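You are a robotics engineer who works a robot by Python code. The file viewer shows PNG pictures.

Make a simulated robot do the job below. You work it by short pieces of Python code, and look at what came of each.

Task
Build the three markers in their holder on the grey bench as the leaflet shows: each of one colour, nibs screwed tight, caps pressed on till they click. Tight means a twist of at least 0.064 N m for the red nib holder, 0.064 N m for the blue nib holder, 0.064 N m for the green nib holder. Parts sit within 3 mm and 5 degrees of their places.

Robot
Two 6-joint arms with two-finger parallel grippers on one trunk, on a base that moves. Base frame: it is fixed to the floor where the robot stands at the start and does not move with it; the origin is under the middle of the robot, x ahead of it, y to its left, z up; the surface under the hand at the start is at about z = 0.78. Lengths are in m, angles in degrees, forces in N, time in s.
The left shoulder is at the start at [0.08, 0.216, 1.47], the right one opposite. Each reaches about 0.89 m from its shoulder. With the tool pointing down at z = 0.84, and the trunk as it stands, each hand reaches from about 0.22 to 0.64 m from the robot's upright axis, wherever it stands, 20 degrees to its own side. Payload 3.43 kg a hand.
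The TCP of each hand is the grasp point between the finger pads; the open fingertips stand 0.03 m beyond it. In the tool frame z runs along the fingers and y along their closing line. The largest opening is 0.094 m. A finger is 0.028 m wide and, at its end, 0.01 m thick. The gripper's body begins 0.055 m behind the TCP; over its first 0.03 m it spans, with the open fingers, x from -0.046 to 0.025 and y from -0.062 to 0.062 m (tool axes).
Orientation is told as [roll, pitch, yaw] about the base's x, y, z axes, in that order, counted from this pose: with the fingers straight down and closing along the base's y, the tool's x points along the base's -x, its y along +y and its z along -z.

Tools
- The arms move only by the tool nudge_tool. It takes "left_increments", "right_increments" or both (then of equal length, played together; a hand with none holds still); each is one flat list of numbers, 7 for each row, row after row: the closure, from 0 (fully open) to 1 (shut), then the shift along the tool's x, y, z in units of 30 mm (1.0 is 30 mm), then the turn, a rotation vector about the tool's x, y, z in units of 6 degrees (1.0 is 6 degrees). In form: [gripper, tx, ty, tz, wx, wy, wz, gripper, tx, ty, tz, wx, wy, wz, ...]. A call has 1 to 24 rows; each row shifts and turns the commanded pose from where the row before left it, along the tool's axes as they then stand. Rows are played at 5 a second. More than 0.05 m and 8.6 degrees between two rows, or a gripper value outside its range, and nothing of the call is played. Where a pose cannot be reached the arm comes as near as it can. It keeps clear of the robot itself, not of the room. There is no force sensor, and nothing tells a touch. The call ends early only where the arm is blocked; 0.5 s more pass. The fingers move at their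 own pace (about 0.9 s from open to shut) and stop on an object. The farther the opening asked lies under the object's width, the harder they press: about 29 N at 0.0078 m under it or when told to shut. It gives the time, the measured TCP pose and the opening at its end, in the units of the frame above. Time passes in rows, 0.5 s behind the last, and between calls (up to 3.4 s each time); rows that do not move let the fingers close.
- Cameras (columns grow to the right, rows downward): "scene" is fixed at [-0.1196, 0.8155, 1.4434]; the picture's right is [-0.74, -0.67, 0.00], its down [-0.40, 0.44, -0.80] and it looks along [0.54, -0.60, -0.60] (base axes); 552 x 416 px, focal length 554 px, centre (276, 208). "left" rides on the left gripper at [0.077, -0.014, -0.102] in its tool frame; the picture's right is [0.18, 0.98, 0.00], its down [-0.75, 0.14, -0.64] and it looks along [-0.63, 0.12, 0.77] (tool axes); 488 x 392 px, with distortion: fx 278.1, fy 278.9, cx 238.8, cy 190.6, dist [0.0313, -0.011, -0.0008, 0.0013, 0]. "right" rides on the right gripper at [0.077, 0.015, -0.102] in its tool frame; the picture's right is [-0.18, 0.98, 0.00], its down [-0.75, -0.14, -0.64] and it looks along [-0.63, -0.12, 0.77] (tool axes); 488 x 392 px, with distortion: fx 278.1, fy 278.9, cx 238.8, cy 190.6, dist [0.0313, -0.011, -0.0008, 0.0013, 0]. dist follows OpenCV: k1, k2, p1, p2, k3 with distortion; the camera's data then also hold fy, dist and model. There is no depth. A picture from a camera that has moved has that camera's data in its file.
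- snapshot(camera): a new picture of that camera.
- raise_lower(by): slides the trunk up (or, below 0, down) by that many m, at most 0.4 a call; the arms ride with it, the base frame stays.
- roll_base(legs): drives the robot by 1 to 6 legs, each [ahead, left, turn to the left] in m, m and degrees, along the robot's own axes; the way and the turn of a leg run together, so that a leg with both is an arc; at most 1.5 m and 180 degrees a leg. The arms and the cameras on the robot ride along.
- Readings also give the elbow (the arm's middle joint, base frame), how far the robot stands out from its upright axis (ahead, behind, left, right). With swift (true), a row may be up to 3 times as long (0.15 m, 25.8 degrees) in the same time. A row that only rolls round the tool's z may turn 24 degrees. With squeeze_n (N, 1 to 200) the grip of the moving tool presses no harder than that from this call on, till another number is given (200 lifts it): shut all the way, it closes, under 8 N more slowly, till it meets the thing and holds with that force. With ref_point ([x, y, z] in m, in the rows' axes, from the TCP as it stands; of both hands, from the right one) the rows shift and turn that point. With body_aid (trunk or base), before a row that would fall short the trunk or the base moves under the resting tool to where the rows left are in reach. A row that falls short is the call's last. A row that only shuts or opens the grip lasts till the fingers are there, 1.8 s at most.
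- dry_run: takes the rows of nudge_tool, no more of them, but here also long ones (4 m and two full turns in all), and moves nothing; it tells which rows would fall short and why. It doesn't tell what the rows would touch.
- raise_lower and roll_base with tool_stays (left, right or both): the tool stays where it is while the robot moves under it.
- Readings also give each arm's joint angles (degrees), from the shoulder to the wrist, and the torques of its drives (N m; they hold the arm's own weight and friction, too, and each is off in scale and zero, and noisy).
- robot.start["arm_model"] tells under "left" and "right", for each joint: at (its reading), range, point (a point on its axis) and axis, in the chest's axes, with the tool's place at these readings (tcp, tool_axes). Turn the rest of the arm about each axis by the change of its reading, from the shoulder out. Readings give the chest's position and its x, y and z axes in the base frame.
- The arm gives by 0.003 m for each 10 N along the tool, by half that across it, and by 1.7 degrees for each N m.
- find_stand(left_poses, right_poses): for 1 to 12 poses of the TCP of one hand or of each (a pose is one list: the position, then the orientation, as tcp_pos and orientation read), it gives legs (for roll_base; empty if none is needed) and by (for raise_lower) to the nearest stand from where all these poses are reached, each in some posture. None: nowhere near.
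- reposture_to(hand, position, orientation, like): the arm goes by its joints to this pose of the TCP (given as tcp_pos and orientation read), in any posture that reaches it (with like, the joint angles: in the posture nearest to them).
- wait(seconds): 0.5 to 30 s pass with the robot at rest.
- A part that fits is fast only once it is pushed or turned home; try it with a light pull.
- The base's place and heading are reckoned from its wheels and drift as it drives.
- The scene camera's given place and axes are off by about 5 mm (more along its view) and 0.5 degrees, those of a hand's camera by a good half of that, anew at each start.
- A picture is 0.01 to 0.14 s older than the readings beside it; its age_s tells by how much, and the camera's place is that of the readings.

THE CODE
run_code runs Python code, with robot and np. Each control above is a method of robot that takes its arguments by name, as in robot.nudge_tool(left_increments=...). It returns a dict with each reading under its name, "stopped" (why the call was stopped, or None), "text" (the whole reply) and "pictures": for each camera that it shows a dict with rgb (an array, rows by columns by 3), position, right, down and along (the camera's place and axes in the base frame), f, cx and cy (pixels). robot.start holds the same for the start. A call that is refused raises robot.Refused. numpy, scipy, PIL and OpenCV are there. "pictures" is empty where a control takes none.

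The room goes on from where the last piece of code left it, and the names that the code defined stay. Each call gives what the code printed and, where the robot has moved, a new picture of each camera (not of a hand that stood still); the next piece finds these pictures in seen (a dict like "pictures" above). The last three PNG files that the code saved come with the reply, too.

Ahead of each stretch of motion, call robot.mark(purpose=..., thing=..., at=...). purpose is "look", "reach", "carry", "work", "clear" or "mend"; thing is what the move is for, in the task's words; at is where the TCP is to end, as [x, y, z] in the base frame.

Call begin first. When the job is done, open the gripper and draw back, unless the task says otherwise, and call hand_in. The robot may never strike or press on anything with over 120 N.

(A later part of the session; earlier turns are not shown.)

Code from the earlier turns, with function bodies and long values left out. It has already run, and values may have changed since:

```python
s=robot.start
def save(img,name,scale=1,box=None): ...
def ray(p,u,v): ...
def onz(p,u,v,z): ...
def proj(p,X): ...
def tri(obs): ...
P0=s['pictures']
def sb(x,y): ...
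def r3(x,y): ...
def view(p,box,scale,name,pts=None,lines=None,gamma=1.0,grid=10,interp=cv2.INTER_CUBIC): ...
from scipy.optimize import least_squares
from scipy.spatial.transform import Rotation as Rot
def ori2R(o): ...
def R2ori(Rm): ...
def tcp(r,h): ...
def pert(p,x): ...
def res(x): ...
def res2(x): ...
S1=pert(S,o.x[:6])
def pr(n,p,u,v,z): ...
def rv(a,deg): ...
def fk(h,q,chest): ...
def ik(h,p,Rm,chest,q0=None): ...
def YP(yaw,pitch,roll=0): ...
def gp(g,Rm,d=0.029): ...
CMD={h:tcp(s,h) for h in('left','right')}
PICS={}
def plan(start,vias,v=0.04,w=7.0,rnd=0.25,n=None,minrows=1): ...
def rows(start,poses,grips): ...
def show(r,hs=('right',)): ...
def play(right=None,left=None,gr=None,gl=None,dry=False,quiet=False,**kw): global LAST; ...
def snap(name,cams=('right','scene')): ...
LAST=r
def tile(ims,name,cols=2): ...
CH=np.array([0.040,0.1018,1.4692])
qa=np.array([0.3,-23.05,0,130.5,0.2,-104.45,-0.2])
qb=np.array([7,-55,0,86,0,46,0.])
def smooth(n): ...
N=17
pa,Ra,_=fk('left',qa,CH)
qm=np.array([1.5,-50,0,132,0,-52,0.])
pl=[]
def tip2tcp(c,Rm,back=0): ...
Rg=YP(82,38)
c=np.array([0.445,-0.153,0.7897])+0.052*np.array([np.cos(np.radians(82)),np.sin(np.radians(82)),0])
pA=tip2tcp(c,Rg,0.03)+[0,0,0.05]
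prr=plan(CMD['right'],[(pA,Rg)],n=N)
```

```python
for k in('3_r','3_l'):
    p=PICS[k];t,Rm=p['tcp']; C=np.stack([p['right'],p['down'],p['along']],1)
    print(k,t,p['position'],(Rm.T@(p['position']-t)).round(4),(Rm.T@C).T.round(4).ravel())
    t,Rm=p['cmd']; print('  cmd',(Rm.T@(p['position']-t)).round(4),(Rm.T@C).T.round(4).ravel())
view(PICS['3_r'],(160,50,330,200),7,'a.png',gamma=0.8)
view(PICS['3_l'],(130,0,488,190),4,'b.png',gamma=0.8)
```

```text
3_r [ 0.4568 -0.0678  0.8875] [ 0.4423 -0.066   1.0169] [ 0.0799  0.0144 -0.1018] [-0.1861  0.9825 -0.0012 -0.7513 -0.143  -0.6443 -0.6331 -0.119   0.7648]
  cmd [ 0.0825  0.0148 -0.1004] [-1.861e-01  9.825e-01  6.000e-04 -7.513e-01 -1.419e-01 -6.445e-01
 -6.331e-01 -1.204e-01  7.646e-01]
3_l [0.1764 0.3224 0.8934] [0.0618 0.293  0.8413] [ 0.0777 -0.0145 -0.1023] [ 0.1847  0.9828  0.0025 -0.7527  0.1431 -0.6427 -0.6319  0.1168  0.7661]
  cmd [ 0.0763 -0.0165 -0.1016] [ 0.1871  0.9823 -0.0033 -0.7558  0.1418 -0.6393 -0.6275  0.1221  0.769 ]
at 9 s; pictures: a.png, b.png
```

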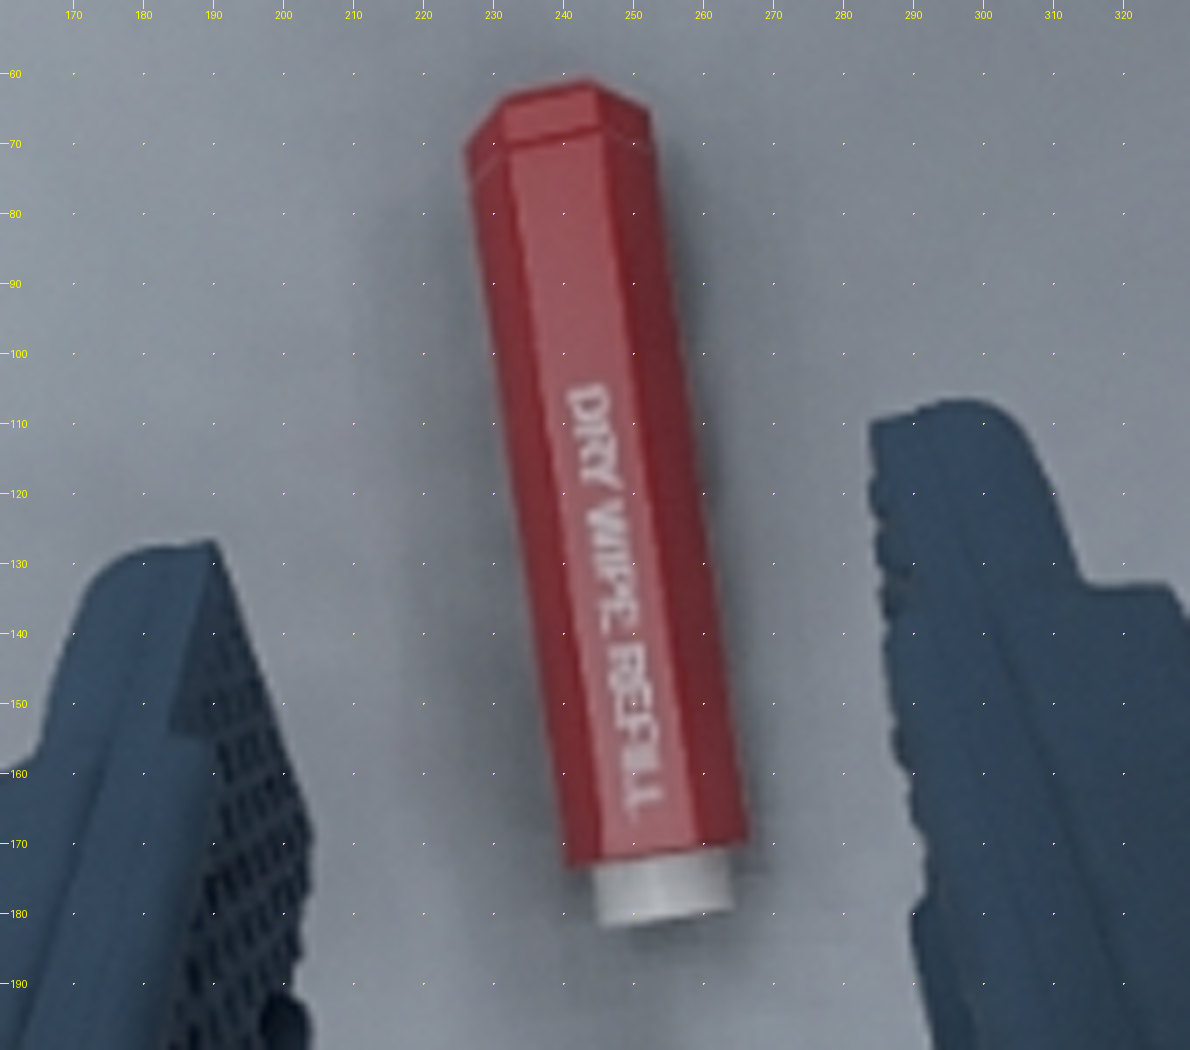

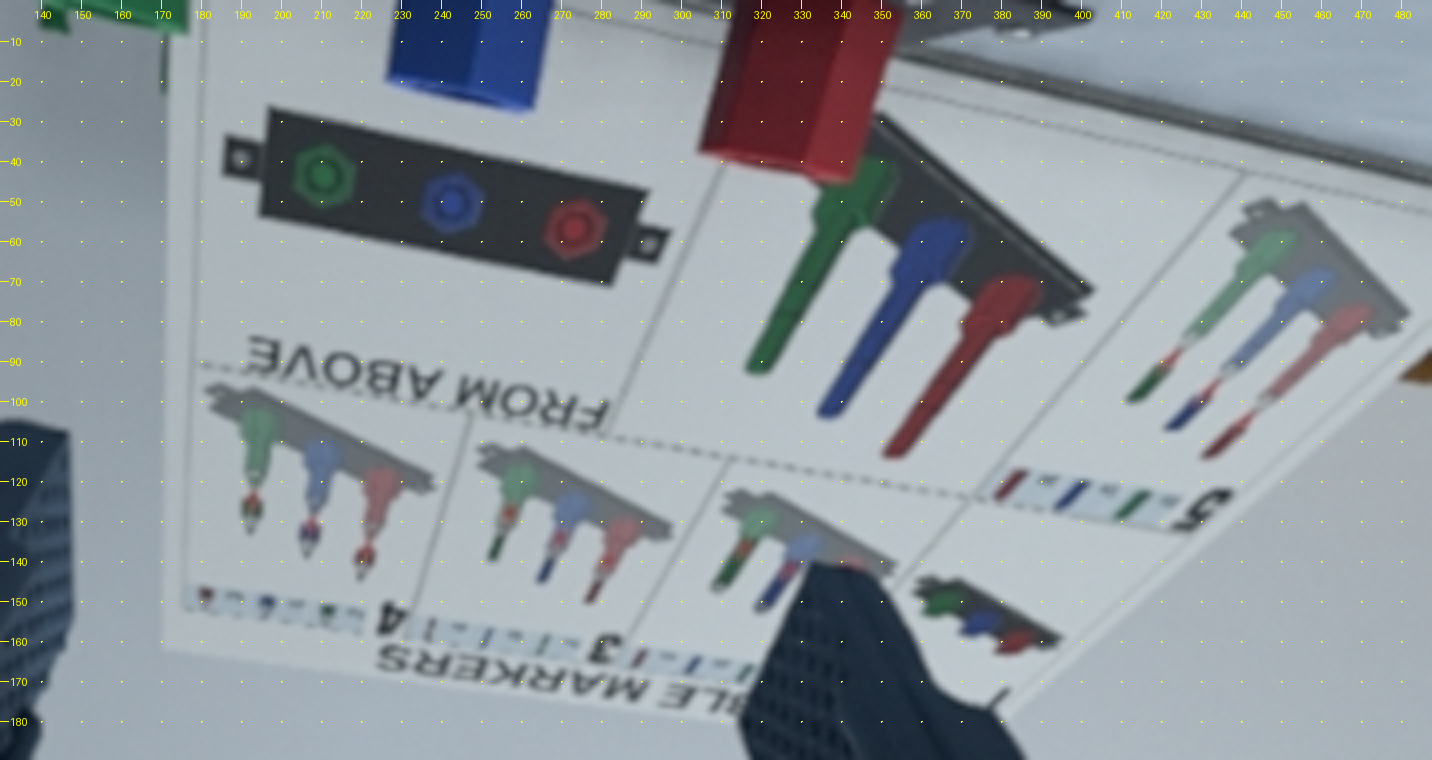

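```python
print(LAST['text']); print({k:(p['position'],p['along'],p.get('age_s')) for k,p in LAST['pictures'].items()})
print({k:(p['position'],p['along'],p.get('age_s')) for k,p in seen.items()})
for rr in (s,LAST):
  for h in('left','right'):
    A=np.array(rr['chest axes']).T
    p,Rm,_=fk(h,rr[h+'_joint angles'],np.zeros(3)); print(h,(A@p+rr['chest position']).round(4),rr[h+'_tcp_pos'],R2ori(A@Rm).round(2),rr[h+'_orientation'])
p=PICS['3_r']
for n,u,v,z in [('c1',225.8,70.5,.789),('c2',252.5,65.3,.789),('c3',240.3,174,.789),('c4',266.3,170,.789),('t1',231,63.5,.798),('t2',244.3,60.7,.798),('t3',245.5,173,.798),('t4',258.7,171,.798),('n1',245,182.3,.789),('n2',264.2,179.3,.789)]: pr(n,p,u,v,z)
view(p,(0,0,170,210),5,'a.png',gamma=0.8)
view(PICS['3_s'],(280,20,420,170),7,'b.png',gamma=0.7,pts=proj(S1,[CMD['right'][0]+CMD['right'][1]@[dx,dy,.03] for dx in(-.0125,.0125) for dy in(-.0335,-.0235,.0235,.0335)]))
```

```text
clock: 9.0
left_tcp_pos: [0.1764, 0.3224, 0.8934]
left_orientation: [-0.3, -76.7, 7.6]
left_grip_width: 0.0941
left_joint angles: [6.9, -54.9, 0.0, 86.1, 0.5, 45.6, -0.2]
left_joint torques: [0.15, -10.47, 0.2, 3.74, -0.07, 1.15, -0.1]
left_elbow: [-0.1555, 0.282, 1.2312]
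right_tcp_pos: [0.4568, -0.0678, 0.8875]
right_orientation: [-0.1, 38.0, 82.0]
right_grip_width: 0.047
right_joint angles: [-26.1, 7.2, 0.0, 77.6, -32.0, -105.6, -59.1]
right_joint torques: [0.36, 8.41, 0.62, 4.76, -0.44, -0.43, -0.02]
right_elbow: [0.1915, -0.0781, 1.116]
left joints allow a turn about the tool's z of: [170.0, -50.0]
right joints allow a turn about the tool's z of: [230.0, -110.0]
trunk travel left (down, up): [-0.801, 0.039]
robot x, y, heading: [0.0395, 0.0997, -0.1]
stands out: [0.489, 0.376, 0.362, 0.361]
chest position: [0.0397, 0.0989, 1.4709]
chest axes: [[1.0, -0.002, -0.0001], [0.002, 1.0, -0.0001], [0.0001, 0.0001, 1.0]]
{}
{'scene': (array([-0.1196,  0.8155,  1.4434]), array([ 0.5366, -0.5983, -0.5951]), 0.033), 'right': (array([ 0.4423, -0.066 ,  1.0169]), array([ 0.1231,  0.0111, -0.9923]), 0.038), 'left': (array([0.0618, 0.293 , 0.8413]), array([0.8688, 0.2297, 0.4386]), 0.029)}
left [0.6015 0.211  1.0555] [0.6031, 0.2101, 1.0537] [-0.    0.01  0.  ] [0.1, 0.1, 0.0]
right [ 0.4888 -0.188   1.0099] [0.4903, -0.1879, 1.0103] [-0.09 -0.01  0.15] [0.0, -0.2, 0.1]
left [0.1764 0.3223 0.8947] [0.1764, 0.3224, 0.8934] [ -0.3  -76.8    7.46] [-0.3, -76.7, 7.6]
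right [ 0.457  -0.0686  0.8888] [0.4568, -0.0678, 0.8875] [-0.1  37.9  82.02] [-0.1, 38.0, 82.0]
c1 [ 0.4533 -0.1594  0.789 ]
c2 [ 0.4317 -0.1563  0.789 ]
c3 [ 0.4655 -0.0762  0.789 ]
c4 [ 0.4442 -0.0732  0.789 ]
t1 [ 0.4475 -0.1595  0.798 ]
t2 [ 0.4371 -0.1581  0.798 ]
t3 [ 0.4604 -0.0754  0.798 ]
t4 [ 0.45   -0.0739  0.798 ]
n1 [ 0.4637 -0.0686  0.789 ]
n2 [ 0.4479 -0.0665  0.789 ]
at 9 s; pictures: a.png, b.png
```

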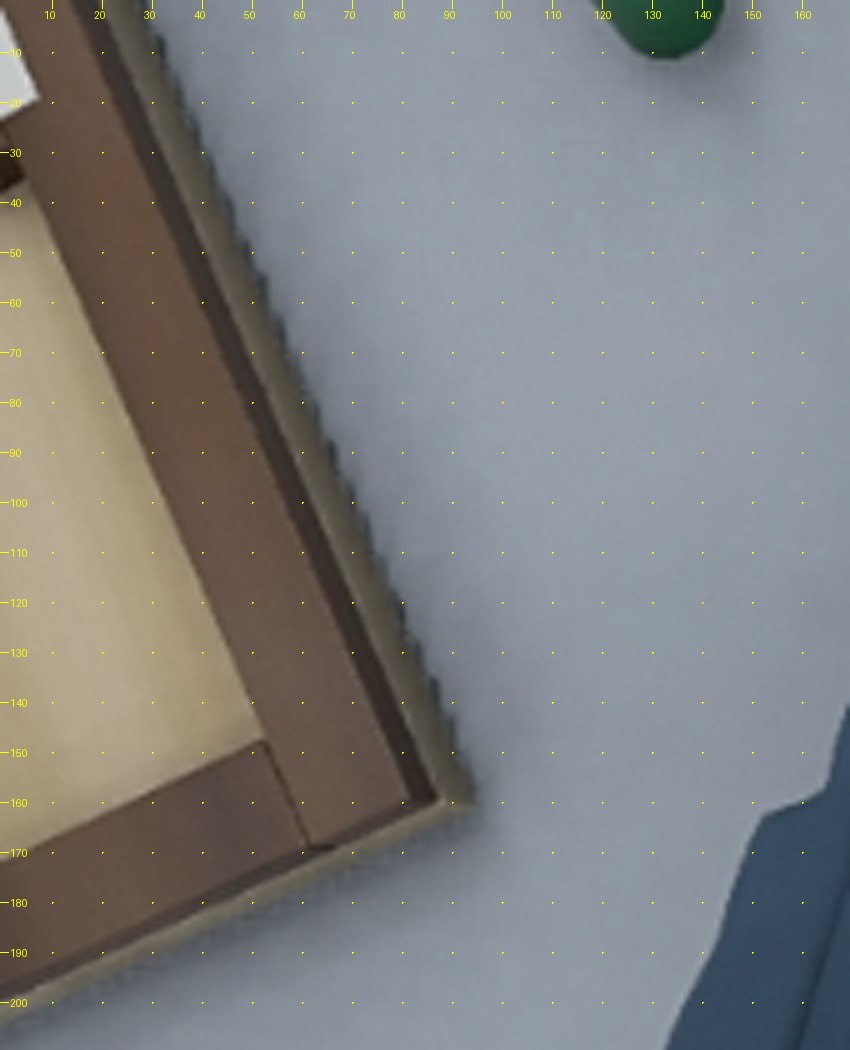

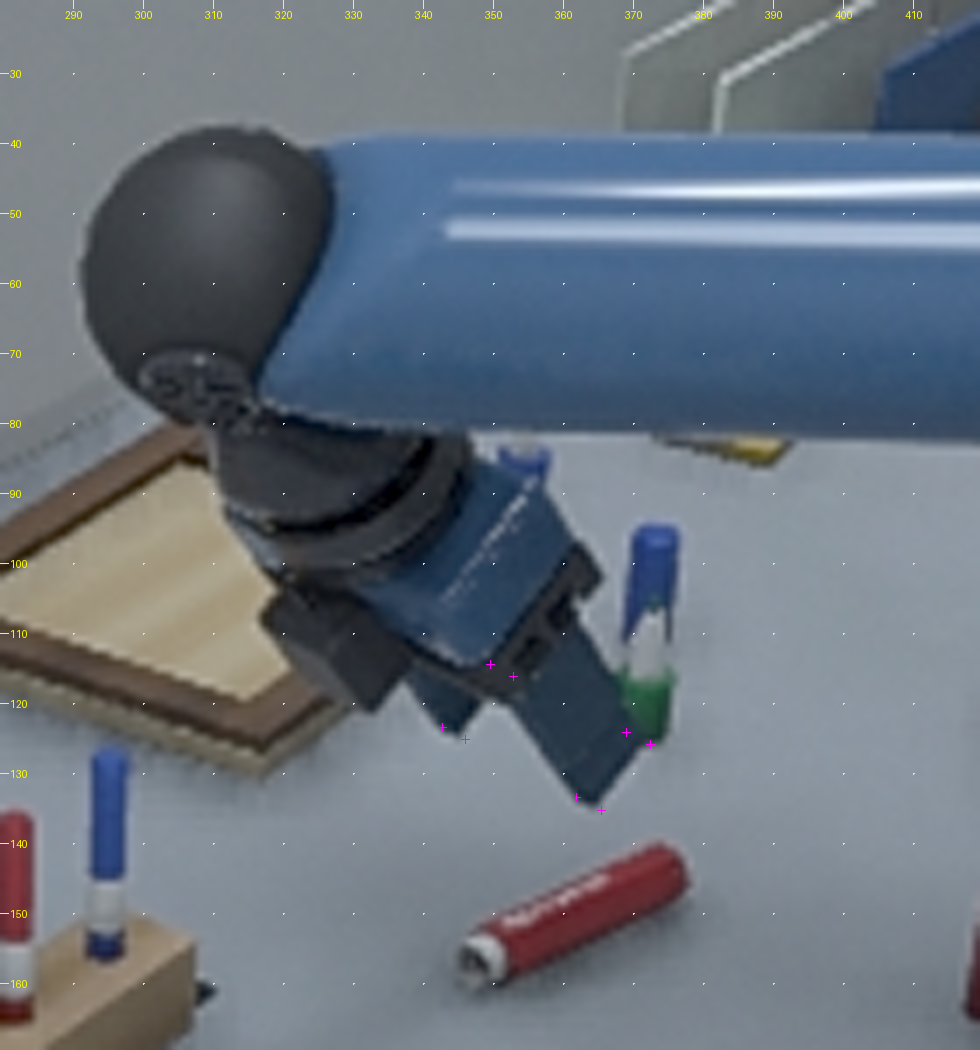

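```python
def dirv(a): return np.array([np.cos(np.radians(a)),np.sin(np.radians(a)),0])
Rg=YP(81.6,38); c=np.array([0.4438,-0.1535,0.7897])+0.052*dirv(81.6)
pB=tip2tcp(c,Rg)+[0,0,0.012]
robot.mark(purpose='reach',thing='red barrel',at=list(pB))
r=play(right=plan(CMD['right'],[(pB,Rg)],v=0.025),gr=0.55)
snap('4')
view(PICS['4_r'],(160,20,330,200),6,'a.png',gamma=0.8)
view(PICS['4_r'],(0,0,170,210),5,'b.png',gamma=0.8)
def mnt(k):
    p=PICS[k];C=np.stack([p['right'],p['down'],p['along']],1)
    for key in('tcp','cmd'):
        t,Rm=p[key]; print(k,key,(Rm.T@(p['position']-t)).round(4),(Rm.T@C).T.round(4).ravel())
mnt('4_r')
```

```text
right t 10.4 pos [ 0.452  -0.085   0.8265] ori [-0.1, 38.0, 81.5] w 0.0417 err mm [-2.1 -1.2  1.2] deg [-0.01 -0.08 -0.04]
   q [-23.9, 9.0, 0.0, 63.6, -31.5, -94.5, -54.0] tq [0.79, 7.89, 0.81, 4.75, -0.44, -0.44, -0.06] chest [0.0398, 0.0989, 1.4709] stopped None
4_r tcp [ 0.0787  0.0134 -0.1008] [-0.1856  0.9827 -0.0024 -0.7545 -0.1441 -0.6404 -0.6296 -0.117   0.7681]
4_r cmd [ 0.0806  0.0154 -0.1008] [-0.1869  0.9824 -0.0018 -0.7543 -0.1447 -0.6405 -0.6294 -0.1184  0.768 ]
at 10 s; pictures: scene, right, a.png, b.png
```

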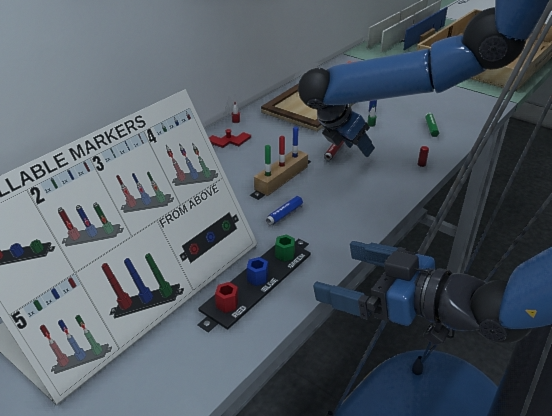

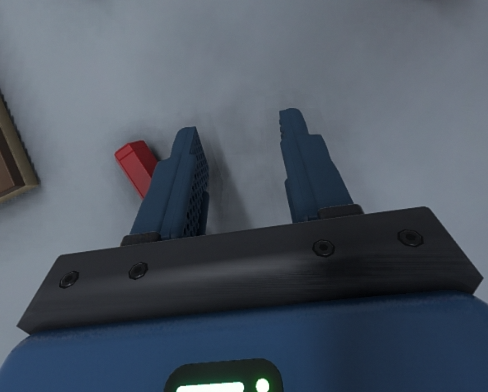

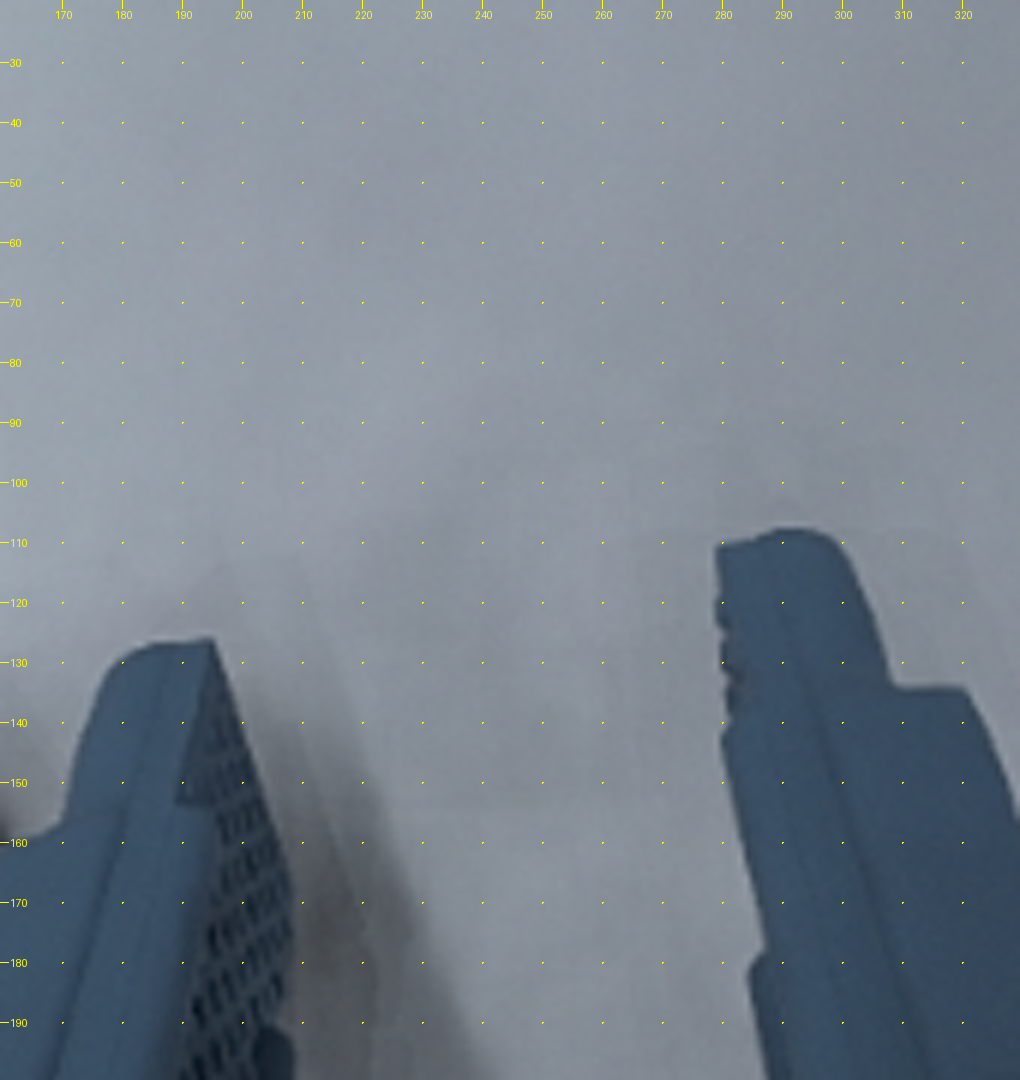

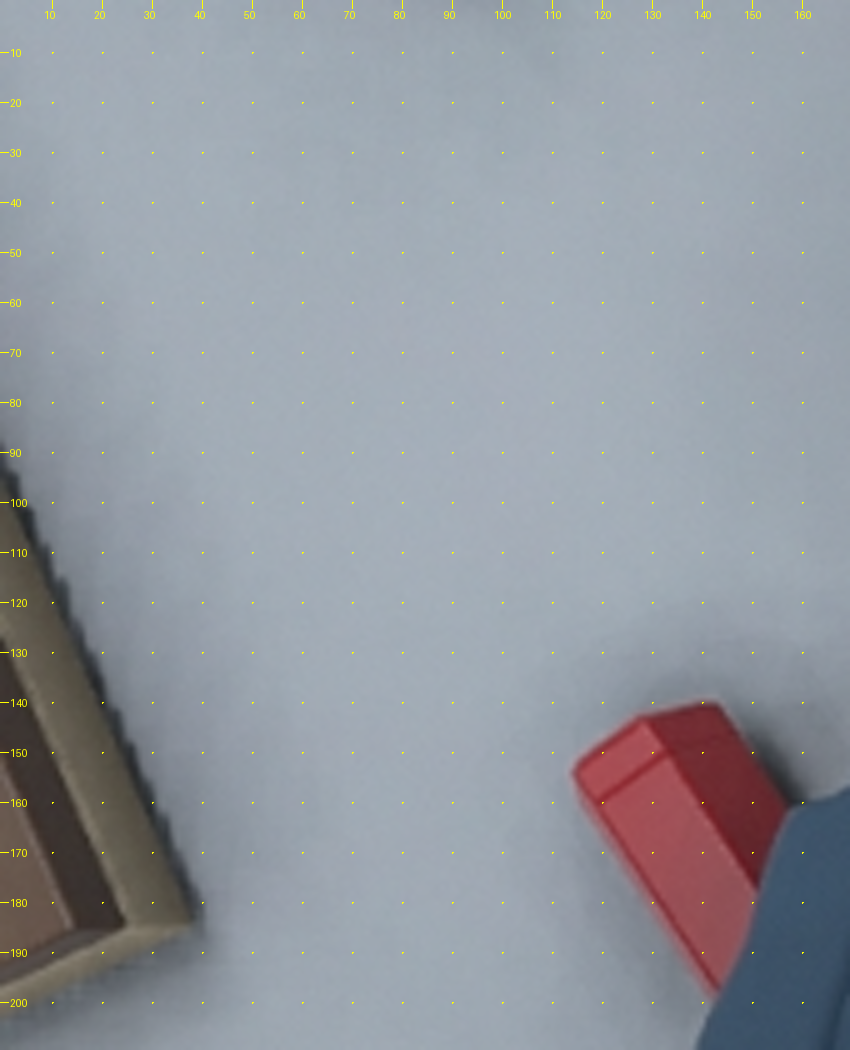

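```python
view(PICS['4_s'],(270,60,450,200),7,'a.png',gamma=0.7)
d=np.abs(PICS['4_s']['rgb'].astype(int)-PICS['3_s']['rgb'].astype(int)).sum(2).clip(0,255).astype(np.uint8)
save(np.dstack([d]*3),'b.png',2)
MNT={'right':(np.array([0.077,0.015,-0.102]),np.array([[-0.185,0.9827,0.0],[-0.7536,-0.1420,-0.6418],[-0.6307,-0.1187,0.7669]]).T),
     'left':(np.array([0.077,-0.0145,-0.102]),np.array([[0.185,0.9827,0.0],[-0.7536,0.1420,-0.6418],[-0.6307,0.1187,0.7669]]).T)}
for h in MNT:
    U,_,Vt=np.linalg.svd(MNT[h][1]); MNT[h]=(MNT[h][0],U@Vt)
def camat(p,pose=None,mount=None):
    q=dict(p); t,Rm=p['cmd'] if pose is None else pose; m=MNT[p['cam']] if mount is None else mount
    q['position']=t+Rm@m[0]; C=Rm@m[1]; q['right'],q['down'],q['along']=C.T; return q
p=camat(PICS['4_r'])
for n,u,v,z in [('t1',113.7,153.7,.7984),('t2',127.7,142.5,.7984),('c',142.5,139.5,.789),('e1',144,197.5,.7984),('e2',151.2,178,.7984)]: pr(n,p,u,v,z)
print(tri([(camat(PICS['3_r']),81,159.5),(p,14.5,185.5),(camat(PICS['2_r']),220.2,110.3)]))
print(tri([(camat(PICS['3_r']),95,160.3),(p,39,184),(camat(PICS['2_r']),220.7,106)]))
print(LAST['text'])
```

```text
t1 [ 0.5228 -0.1199  0.7984]
t2 [ 0.5126 -0.1235  0.7984]
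c [ 0.5074 -0.1251  0.789 ]
e1 [ 0.5129 -0.0904  0.7984]
e2 [ 0.5053 -0.0999  0.7984]
(array([ 0.55882162, -0.1483161 ,  0.82159864]), [array([  3. , -51.1]), array([ -6.5, -68.4]), array([64.3,  7.8])])
(array([ 0.5628179 , -0.15004098,  0.80023838]), [array([  1.7, -45.8]), array([ -3.6, -59.5]), array([60.3,  7.4])])
clock: 10.4
left_tcp_pos: [0.1764, 0.3222, 0.8934]
left_orientation: [-0.4, -76.7, 7.7]
left_grip_width: 0.0941
left_joint angles: [7.1, -55.0, 0.0, 86.1, 0.4, 45.6, -0.1]
left_joint torques: [0.05, -10.89, -0.19, 3.43, -0.1, 1.06, -0.1]
left_elbow: [-0.1552, 0.2815, 1.2345]
right_tcp_pos: [0.452, -0.085, 0.8265]
right_orientation: [-0.1, 38.0, 81.5]
right_grip_width: 0.0417
right_joint angles: [-23.9, 9.0, 0.0, 63.6, -31.5, -94.5, -54.0]
right_joint torques: [0.79, 7.89, 0.81, 4.75, -0.44, -0.44, -0.06]
right_elbow: [0.2059, -0.0769, 1.1189]
right joints allow a turn about the tool's z of: [220.0, -110.0]
trunk travel left (down, up): [-0.801, 0.039]
robot x, y, heading: [0.0395, 0.0997, -0.1]
stands out: [0.487, 0.376, 0.362, 0.361]
chest position: [0.0398, 0.0989, 1.4709]
chest axes: [[1.0, -0.002, -0.0001], [0.002, 1.0, -0.0001], [0.0001, 0.0001, 1.0]]
at 10 s; pictures: a.png, b.png
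```

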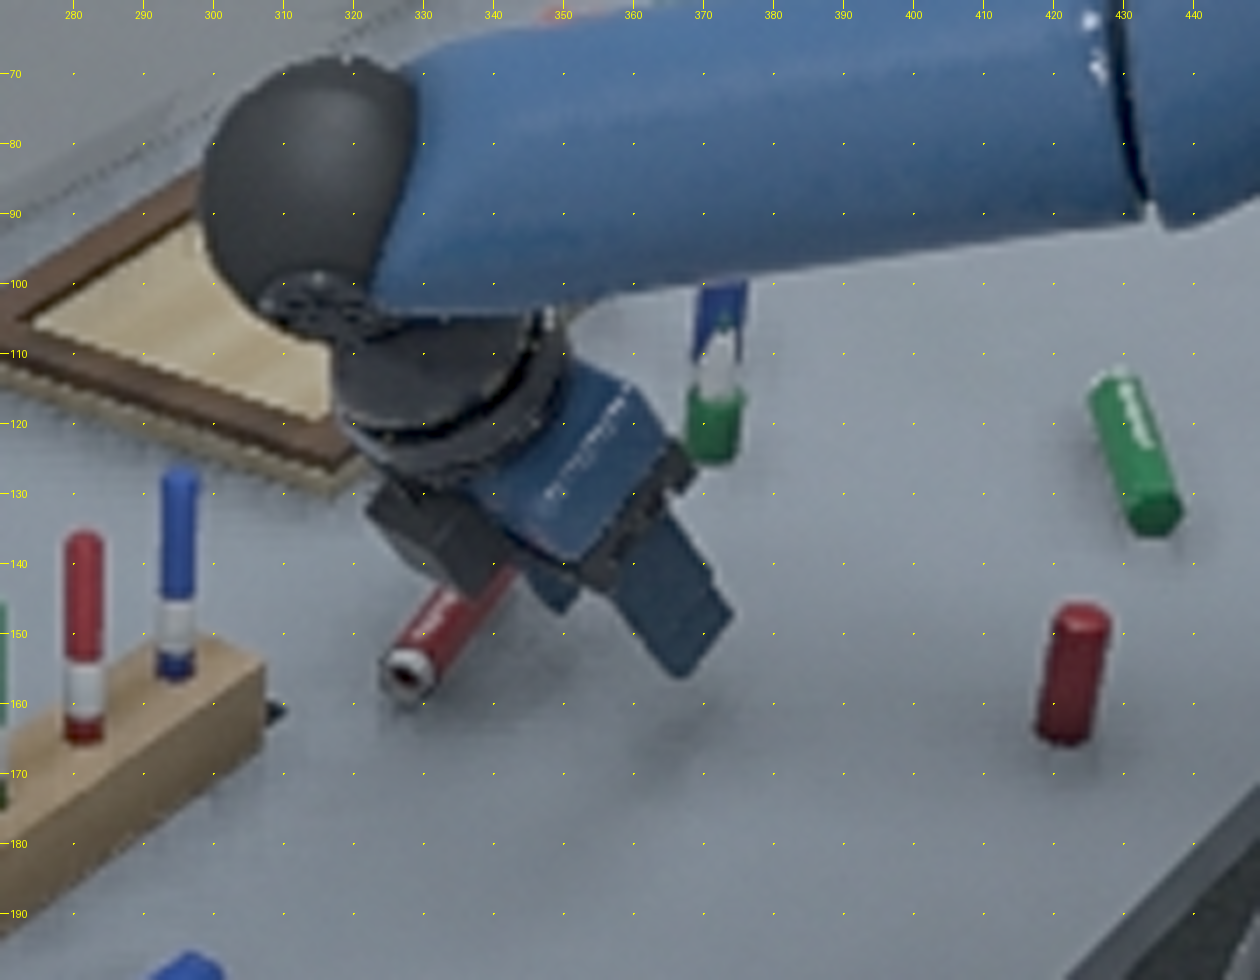

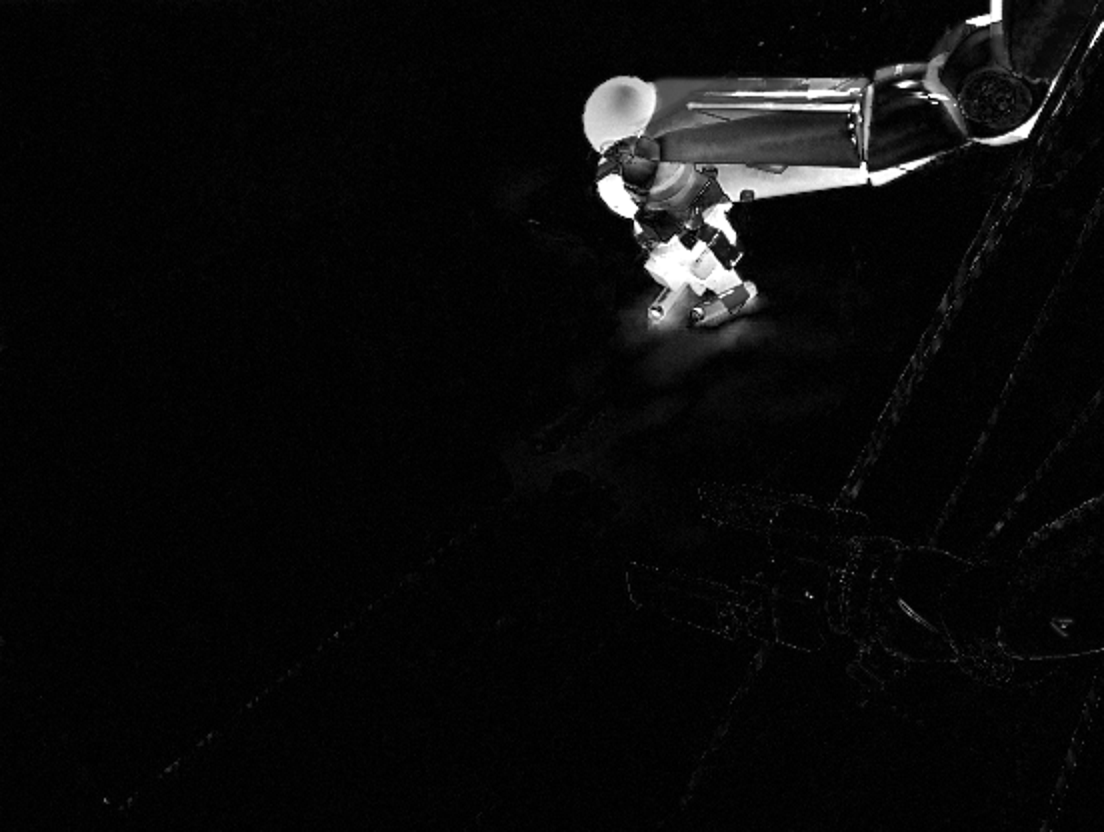

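```python
PICS['2_l']['cmd']=(np.array([0.3365,0.3172,0.9757]),YP(-0.15,-3,-0.2)); PICS['2_r']['cmd']=(np.array([0.5296,-0.0868,1.0097]),YP(0,-0.1,-0.1))
p=camat(PICS['4_r']); p2=camat(PICS['2_r']); p3=camat(PICS['3_r'])
print(tri([(p3,81,159.5),(p,14.5,185.5),(p2,220.2,110.3)]))
print(tri([(p3,95,160.3),(p,39,184),(p2,220.7,106)]))
print('blue refill top',tri([(p2,406.5,36.5),(S1,295.3,127.5)]),'red',tri([(p2,476.5,19),(S1,281.6,136.3)]))
pr('open end',S1,327.5,156,0.789)
pt=camat(PICS['4_r'],(np.zeros(3),np.eye(3)))
for u,v in[(60,257),(428,207)]: print(onz(pt,u,v,-0.055).round(4))
for u,v in[(18,330),(483,280),(10,345),(486,300)]:
    o_,d=ray(pt,u,v); print((o_+d*(0.025-o_[0])/d[0]).round(4))
def boxlines(pose,lo,hi):
    t,Rm=pose; V=np.array([[x,y,z] for x in(lo[0],hi[0]) for y in(lo[1],hi[1]) for z in(lo[2],hi[2])])@Rm.T+t
    return [V[[i,j]] for i in range(8) for j in range(i) if bin(i^j).count('1')==1]
def gl(pose,cam): 
    return [proj(cam,l) for l in boxlines(pose,(-.025,-.05,-.10),(.025,.05,-.055))+boxlines(pose,(-.046,-.02,-.10),(-.025,.02,-.06))]
i1=view(PICS['4_s'],(310,230,490,340),6,None,gamma=0.6,lines=gl(CMD['left'],S1))
i2=view(PICS['4_s'],(300,90,390,170),7,None,gamma=0.6,lines=gl(CMD['right'],S1))
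t,Rm=PICS['1_l']['cmd']; C=Rm@MNT['left'][1]; cc=t+Rm@MNT['left'][0]
i3=view(PICS['1_s'],(340,80,420,150),7,None,gamma=0.6,lines=[proj(S1,l) for l in boxlines((cc,C),(-.011,-.011,-.011),(.011,.011,.011))])
tile([i2,i3,i1],'a.png')
```

```text
(array([ 0.58278232, -0.11838594,  0.80553013]), [array([ 0.7, -0.5]), array([-0.5,  0.5]), array([0.1, 0.3])])
(array([ 0.58644739, -0.12005384,  0.78332824]), [array([-0.5, -0.1]), array([0.4, 0.3]), array([-0.1, -0.1])])
blue refill top (array([0.52324675, 0.0406913 , 0.88092737]), [array([1.1, 2.5]), array([0.8, 0.5])]) red (array([0.52102997, 0.08644019, 0.88059634]), [array([0.9, 2.2]), array([0.6, 0.5])])
open end [ 0.495  -0.0372  0.789 ]
[ 0.0242 -0.0444 -0.055 ]
[ 0.0255  0.0493 -0.055 ]
[ 0.025  -0.0431 -0.0747]
[ 0.025   0.0495 -0.0734]
[ 0.025  -0.0429 -0.0777]
[ 0.025   0.0477 -0.077 ]
at 10 s; pictures: a.png
```

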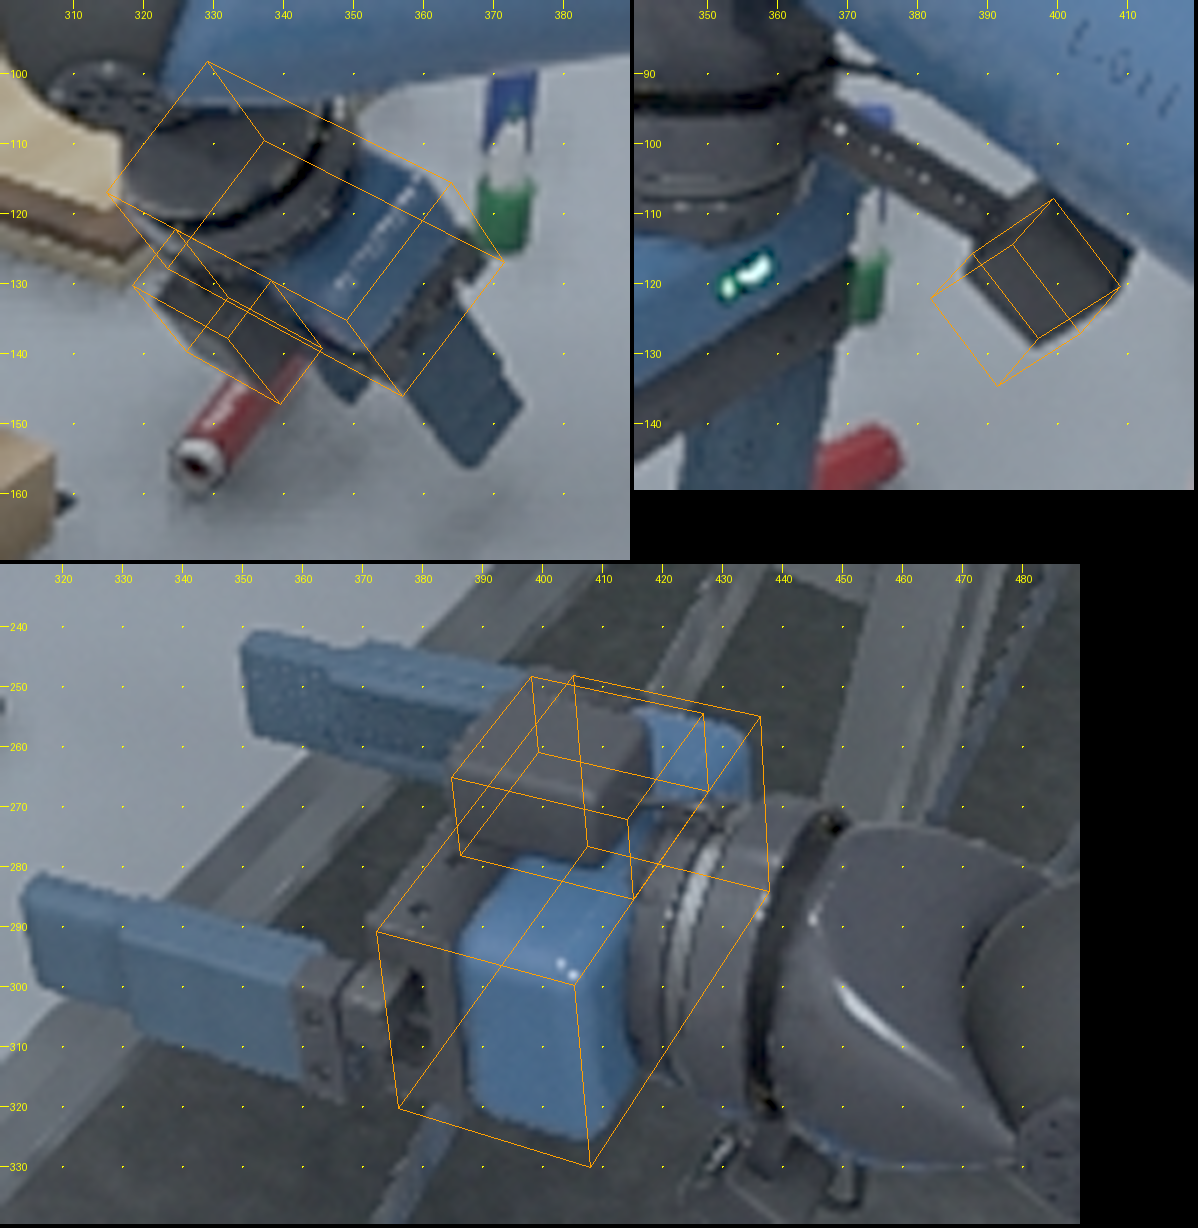

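```python
Rg=YP(110,32); c=np.array([0.5177,-0.1217,0.7895])+0.056*dirv(107)
pB=tip2tcp(c,Rg)+[0,0,0.024]
pl=plan(CMD['right'],[(CMD['right'][0]+[0.003,0.002,0.026],YP(86,37)),(pB,Rg)],v=0.025,w=6)
play(right=pl,dry=True)
robot.mark(purpose='mend',thing='red barrel, at its new place',at=list(pB))
r=play(right=pl,gr=0.55)
snap('5')
view(PICS['5_r'],(160,30,330,210),6,'a.png',gamma=0.8)
view(PICS['5_r'],(0,0,200,240),5,'b.png',gamma=0.8)
mnt('5_r')
```

```text
DRY 7 every row is in reach
right t 12.3 pos [ 0.494  -0.0583  0.8399] ori [0.0, 32.1, 110.1] w 0.0417 err mm [-1.9 -5.1  1. ] deg [-0.09 -0.03  0.1 ]
   q [-25.7, 5.4, 0.0, 73.3, -32.1, -83.3, -79.2] tq [0.34, 7.43, 0.56, 5.17, -0.4, -0.15, 0.03] chest [0.0398, 0.0989, 1.4709] stopped None
5_r tcp [ 0.0772  0.0137 -0.1032] [-0.1844  0.9829 -0.0021 -0.7524 -0.1426 -0.6431 -0.6324 -0.117   0.7658]
5_r cmd [ 0.081   0.0172 -0.1019] [-1.830e-01  9.832e-01 -9.000e-04 -7.538e-01 -1.409e-01 -6.419e-01
 -6.312e-01 -1.167e-01  7.668e-01]
at 12 s; pictures: scene, right, a.png, b.png
```

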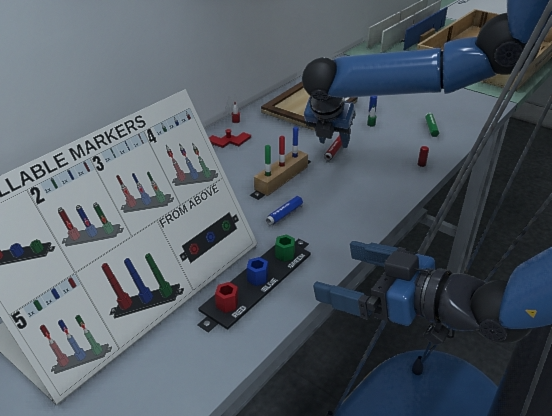

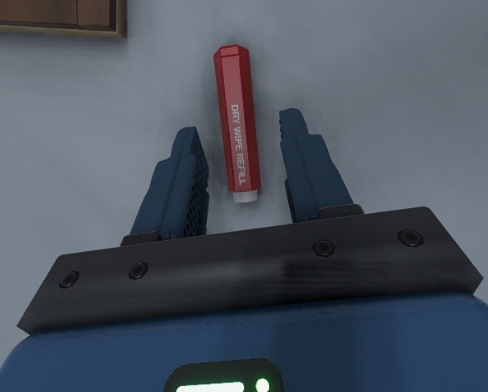

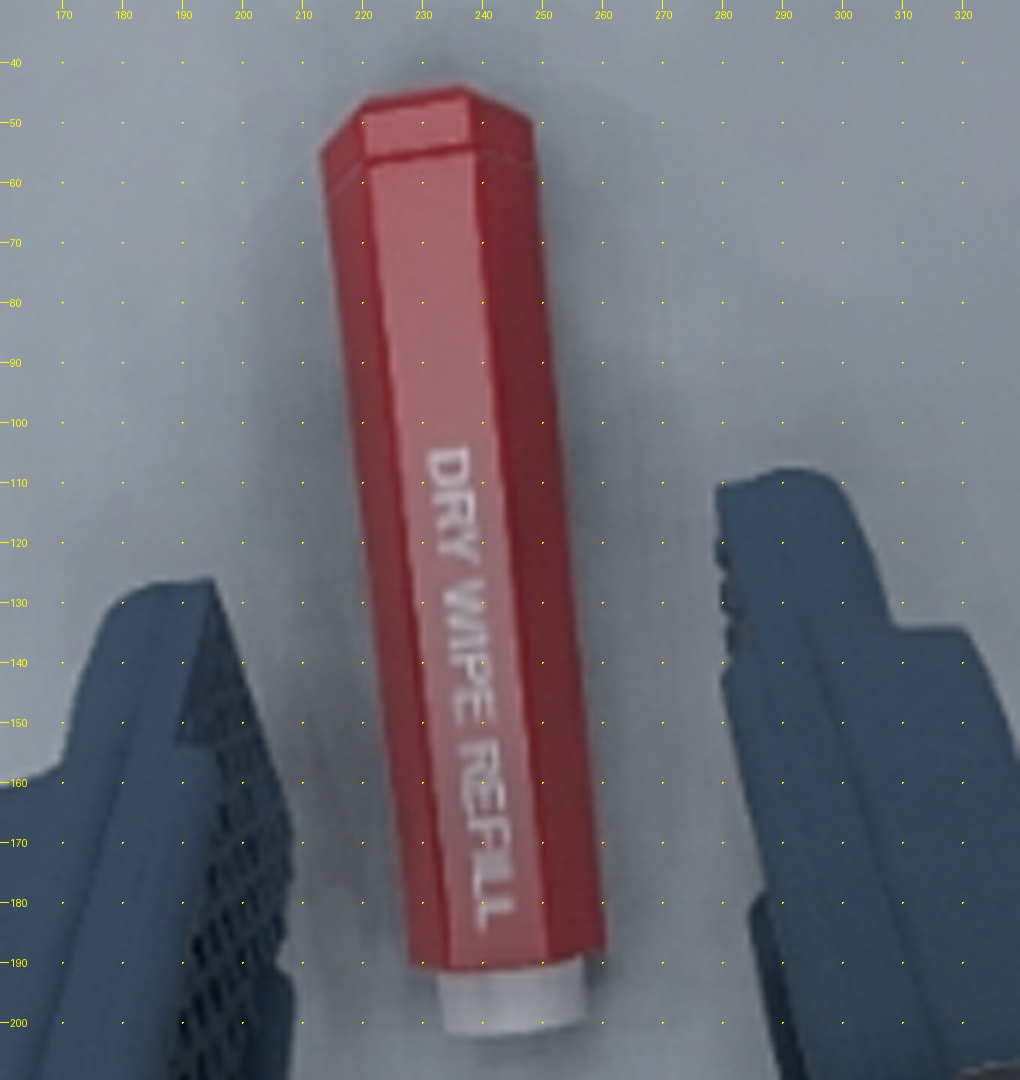

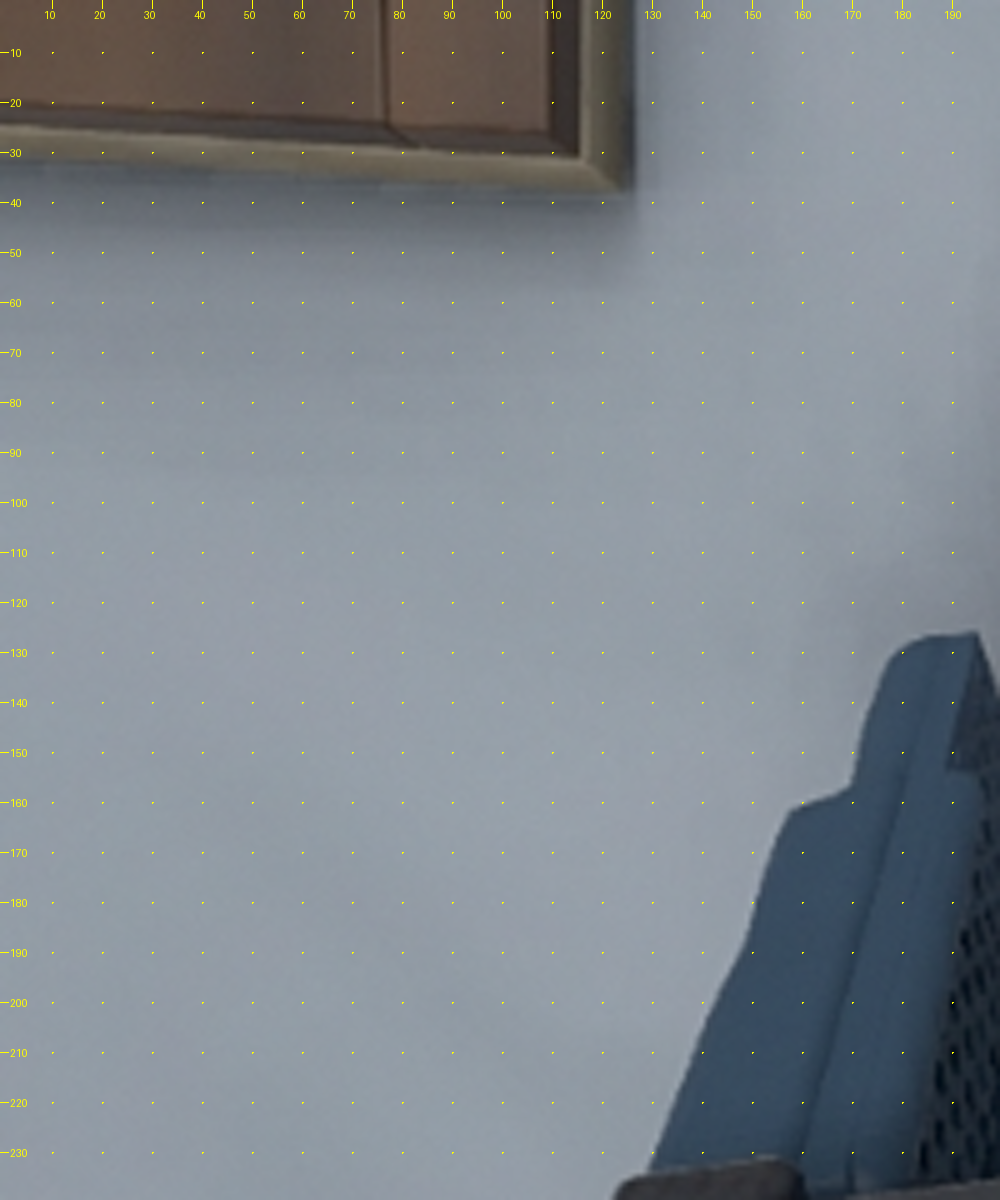

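```python
def hexpts(pose,Rb,Lh):
    # barrel frame: origin closed end, z along axis, y across corners, x toward the flat that lay on top
    t,Rm=pose; out={}
    for n,a in dict(t1=-30,t2=30,c1=-90,c2=90,b1=-150,b2=150).items():
        for e,z in(('',0),('o',Lh)): out[n+e]=t+Rm@[Rb*np.cos(np.radians(a)),Rb*np.sin(np.radians(a)),z]
    return out
def lying(x,y,z,yaw):
    a=dirv(yaw); return np.array([x,y,z]),np.stack([[0,0,1.],np.cross(a,[0,0,1.]),a],1)
def dpose(pose,x): return pose[0]+x[:3],Rot.from_rotvec(x[3:6]).as_matrix()@pose[1]
WO={'ft':{'2_r':(220.2,110.3),'3_r':(81,159.5),'4_r':(14.5,185.5),'5_r':(109,25.3),'0_r':(308.3,126.8)},
    'fb':{'2_r':(220.7,106),'3_r':(95,160.3),'4_r':(39,184),'5_r':(126.5,38.3),'0_r':(306,121.8)},
    'fj':{'2_r':(226.3,125.5),'3_r':(62,169.3),'5_r':(76.7,24),'0_r':(310.7,141.7)},
    'fi':{'2_r':(210.7,130.3),'3_r':(52.5,147.5),'0_r':(296,145.5)},
    'f2':{'2_r':(79,152.7),'0_r':(165.5,165.8)},'gn':{'2_r':(81.5,74),'0_r':(195.3,96.6)},'rk':{'2_r':(345.5,6),'0_r':(455.5,31.7)},'rk2':{'2_r':(346,48.7),'0_r':(447.3,70.5)}}
BO={'3_r':(0,dict(c1=(225.8,70.5),c2=(252.5,65.3),c1o=(240.3,174),c2o=(266.3,170),t1=(231,63.5),t2=(244.3,60.7),t1o=(245.5,173),t2o=(258.7,171))),
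    '4_r':(1,dict(t1=(113.7,153.7),t2=(127.7,142.5),c2=(142.5,139.5))),
    '5_r':(1,dict(t1=(220.2,46.2),t2=(237.2,43.5),c1=(212.7,55.3),c2=(248.3,49.7),t1o=(234.3,191.7),t2o=(251,190.3),c1o=(227.7,190.7),c2o=(260.5,188)))}
FO=[(.0938,-1,1,(148.3,135)),(.0938,-1,-1,(165.3,175)),(.0938,1,1,(332,100.5)),(.0938,1,-1,(331.3,150)),(.047,-1,1,(190,126.7)),(.047,-1,-1,(204.3,168)),(.047,1,1,(283.7,110)),(.0417,-1,1,(195.2,126)),(.0417,1,1,(278.7,110.7))]
keys=['0_r','2_r','3_r','4_r','5_r']
def unpack(x):
    m=dpose(MNT['right'],x[:6]); cams={k:camat(PICS[k],dpose(PICS[k]['cmd'],x[6+6*i:12+6*i]),m) for i,k in enumerate(keys)}
    j=6+6*len(keys); return m,cams,x[j:j+3],x[j+3:j+9].reshape(2,3),x[j+9:j+13],x[j+13:].reshape(-1,3)
def res(x):
    m,cams,(zb,Rb,Lh),bp,(fx0,fx1,fz,fw),X=unpack(x); r=[x[:3]/.003,x[3:6]/.005]
    for i,k in enumerate(keys):
        sg=.004 if k=='0_r' else .0006
        r+=[x[6+6*i:9+6*i]/[sg,sg,.0006],x[9+6*i:12+6*i]/.002]
    for (n,ob),Xi in zip(WO.items(),X):
        for k,uv in ob.items(): r.append((proj(cams[k],Xi)[0]-uv)/.45)
    for k,(b,ob) in BO.items():
        hp=hexpts(lying(bp[b,0],bp[b,1],zb+Rb*.866,bp[b,2]),Rb,Lh)
        for n,uv in ob.items(): r.append((proj(cams[k],hp[n])[0]-uv)/.35)
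    ct=camat(PICS['4_r'],(np.zeros(3),np.eye(3)),m)
    for w,sy,sx,uv in FO: r.append((proj(ct,[fx0 if sx>0 else fx1,sy*(w/2+fw),fz])[0]-uv)/.5)
    r.append([(X[1,2]-zb)/.0005,(fz-.03)/.0005,(fx0+fx1)/.001,fw/.0005,(X[0,2]-X[4,2])/.0005,(X[0,2]-X[2,2])/.0005,(X[0,2]-X[3,2])/.0005])
    return np.concatenate(r)
X0=np.array([tri([(camat(PICS[k]),*uv) for k,uv in ob.items()])[0] for ob in WO.values()])
x0=np.r_[np.zeros(6+6*len(keys)),.78,.0106,.084,.4435,-.1535,81.6,.5177,-.1217,107,.013,-.013,.03,0,X0.ravel()]
o=least_squares(res,x0,x_scale='jac'); m,cams,a,bp,f,X=unpack(o.x)
cov=np.linalg.inv(o.jac.T@o.jac); sd=np.sqrt(np.diag(cov))
np.set_printoptions(suppress=True,linewidth=150)
print(o.cost,len(o.fun)-len(x0)); print('mount',(o.x[:6]*1000).round(1),(sd[:6]*1000).round(1)); print((o.x[6:36].reshape(-1,6)*1000).round(1)); print(a,sd[36:39],bp,f); print(dict(zip(WO,X.round(4))))
```

```text
2207.442320199281 76
mount [  6.5  -3.3   0.9  -8.2 -32.2  -3.7] [0.8 0.5 0.9 2.5 3.2 2.3]
[[-3.8  1.4 -0.7 -0.1  2.  -1.6]
 [-1.9  0.5 -0.2  1.3  4.   0.8]
 [ 0.9 -1.   0.6  2.4 -2.5 -0.8]
 [-1.6  1.9  2.7  2.   0.3  2.1]
 [ 2.6 -1.4 -2.4  4.4  5.1  1. ]]
[ 0.79979922 -0.01031054  0.08654881] [0.00231253 0.00012795 0.00089987] [[  0.4448642   -0.15523589  81.1700477 ]
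 [  0.52393249  -0.12392983 106.58755812]] [ 0.01671762 -0.01150463  0.03069017  0.00115917]
{'ft': array([ 0.5857, -0.1186,  0.8071]), 'fb': array([ 0.5811, -0.117 ,  0.7968]), 'fj': array([ 0.6044, -0.116 ,  0.8073]), 'fi': array([ 0.6064, -0.1346,  0.8071]), 'f2': array([ 0.6066, -0.3085,  0.8071]), 'gn': array([ 0.5115, -0.236 ,  0.8342]), 'rk': array([0.5038, 0.0123, 0.8227]), 'rk2': array([0.5386, 0.0151, 0.8237])}
at 12 s; pictures: none, as the robot has not moved
```

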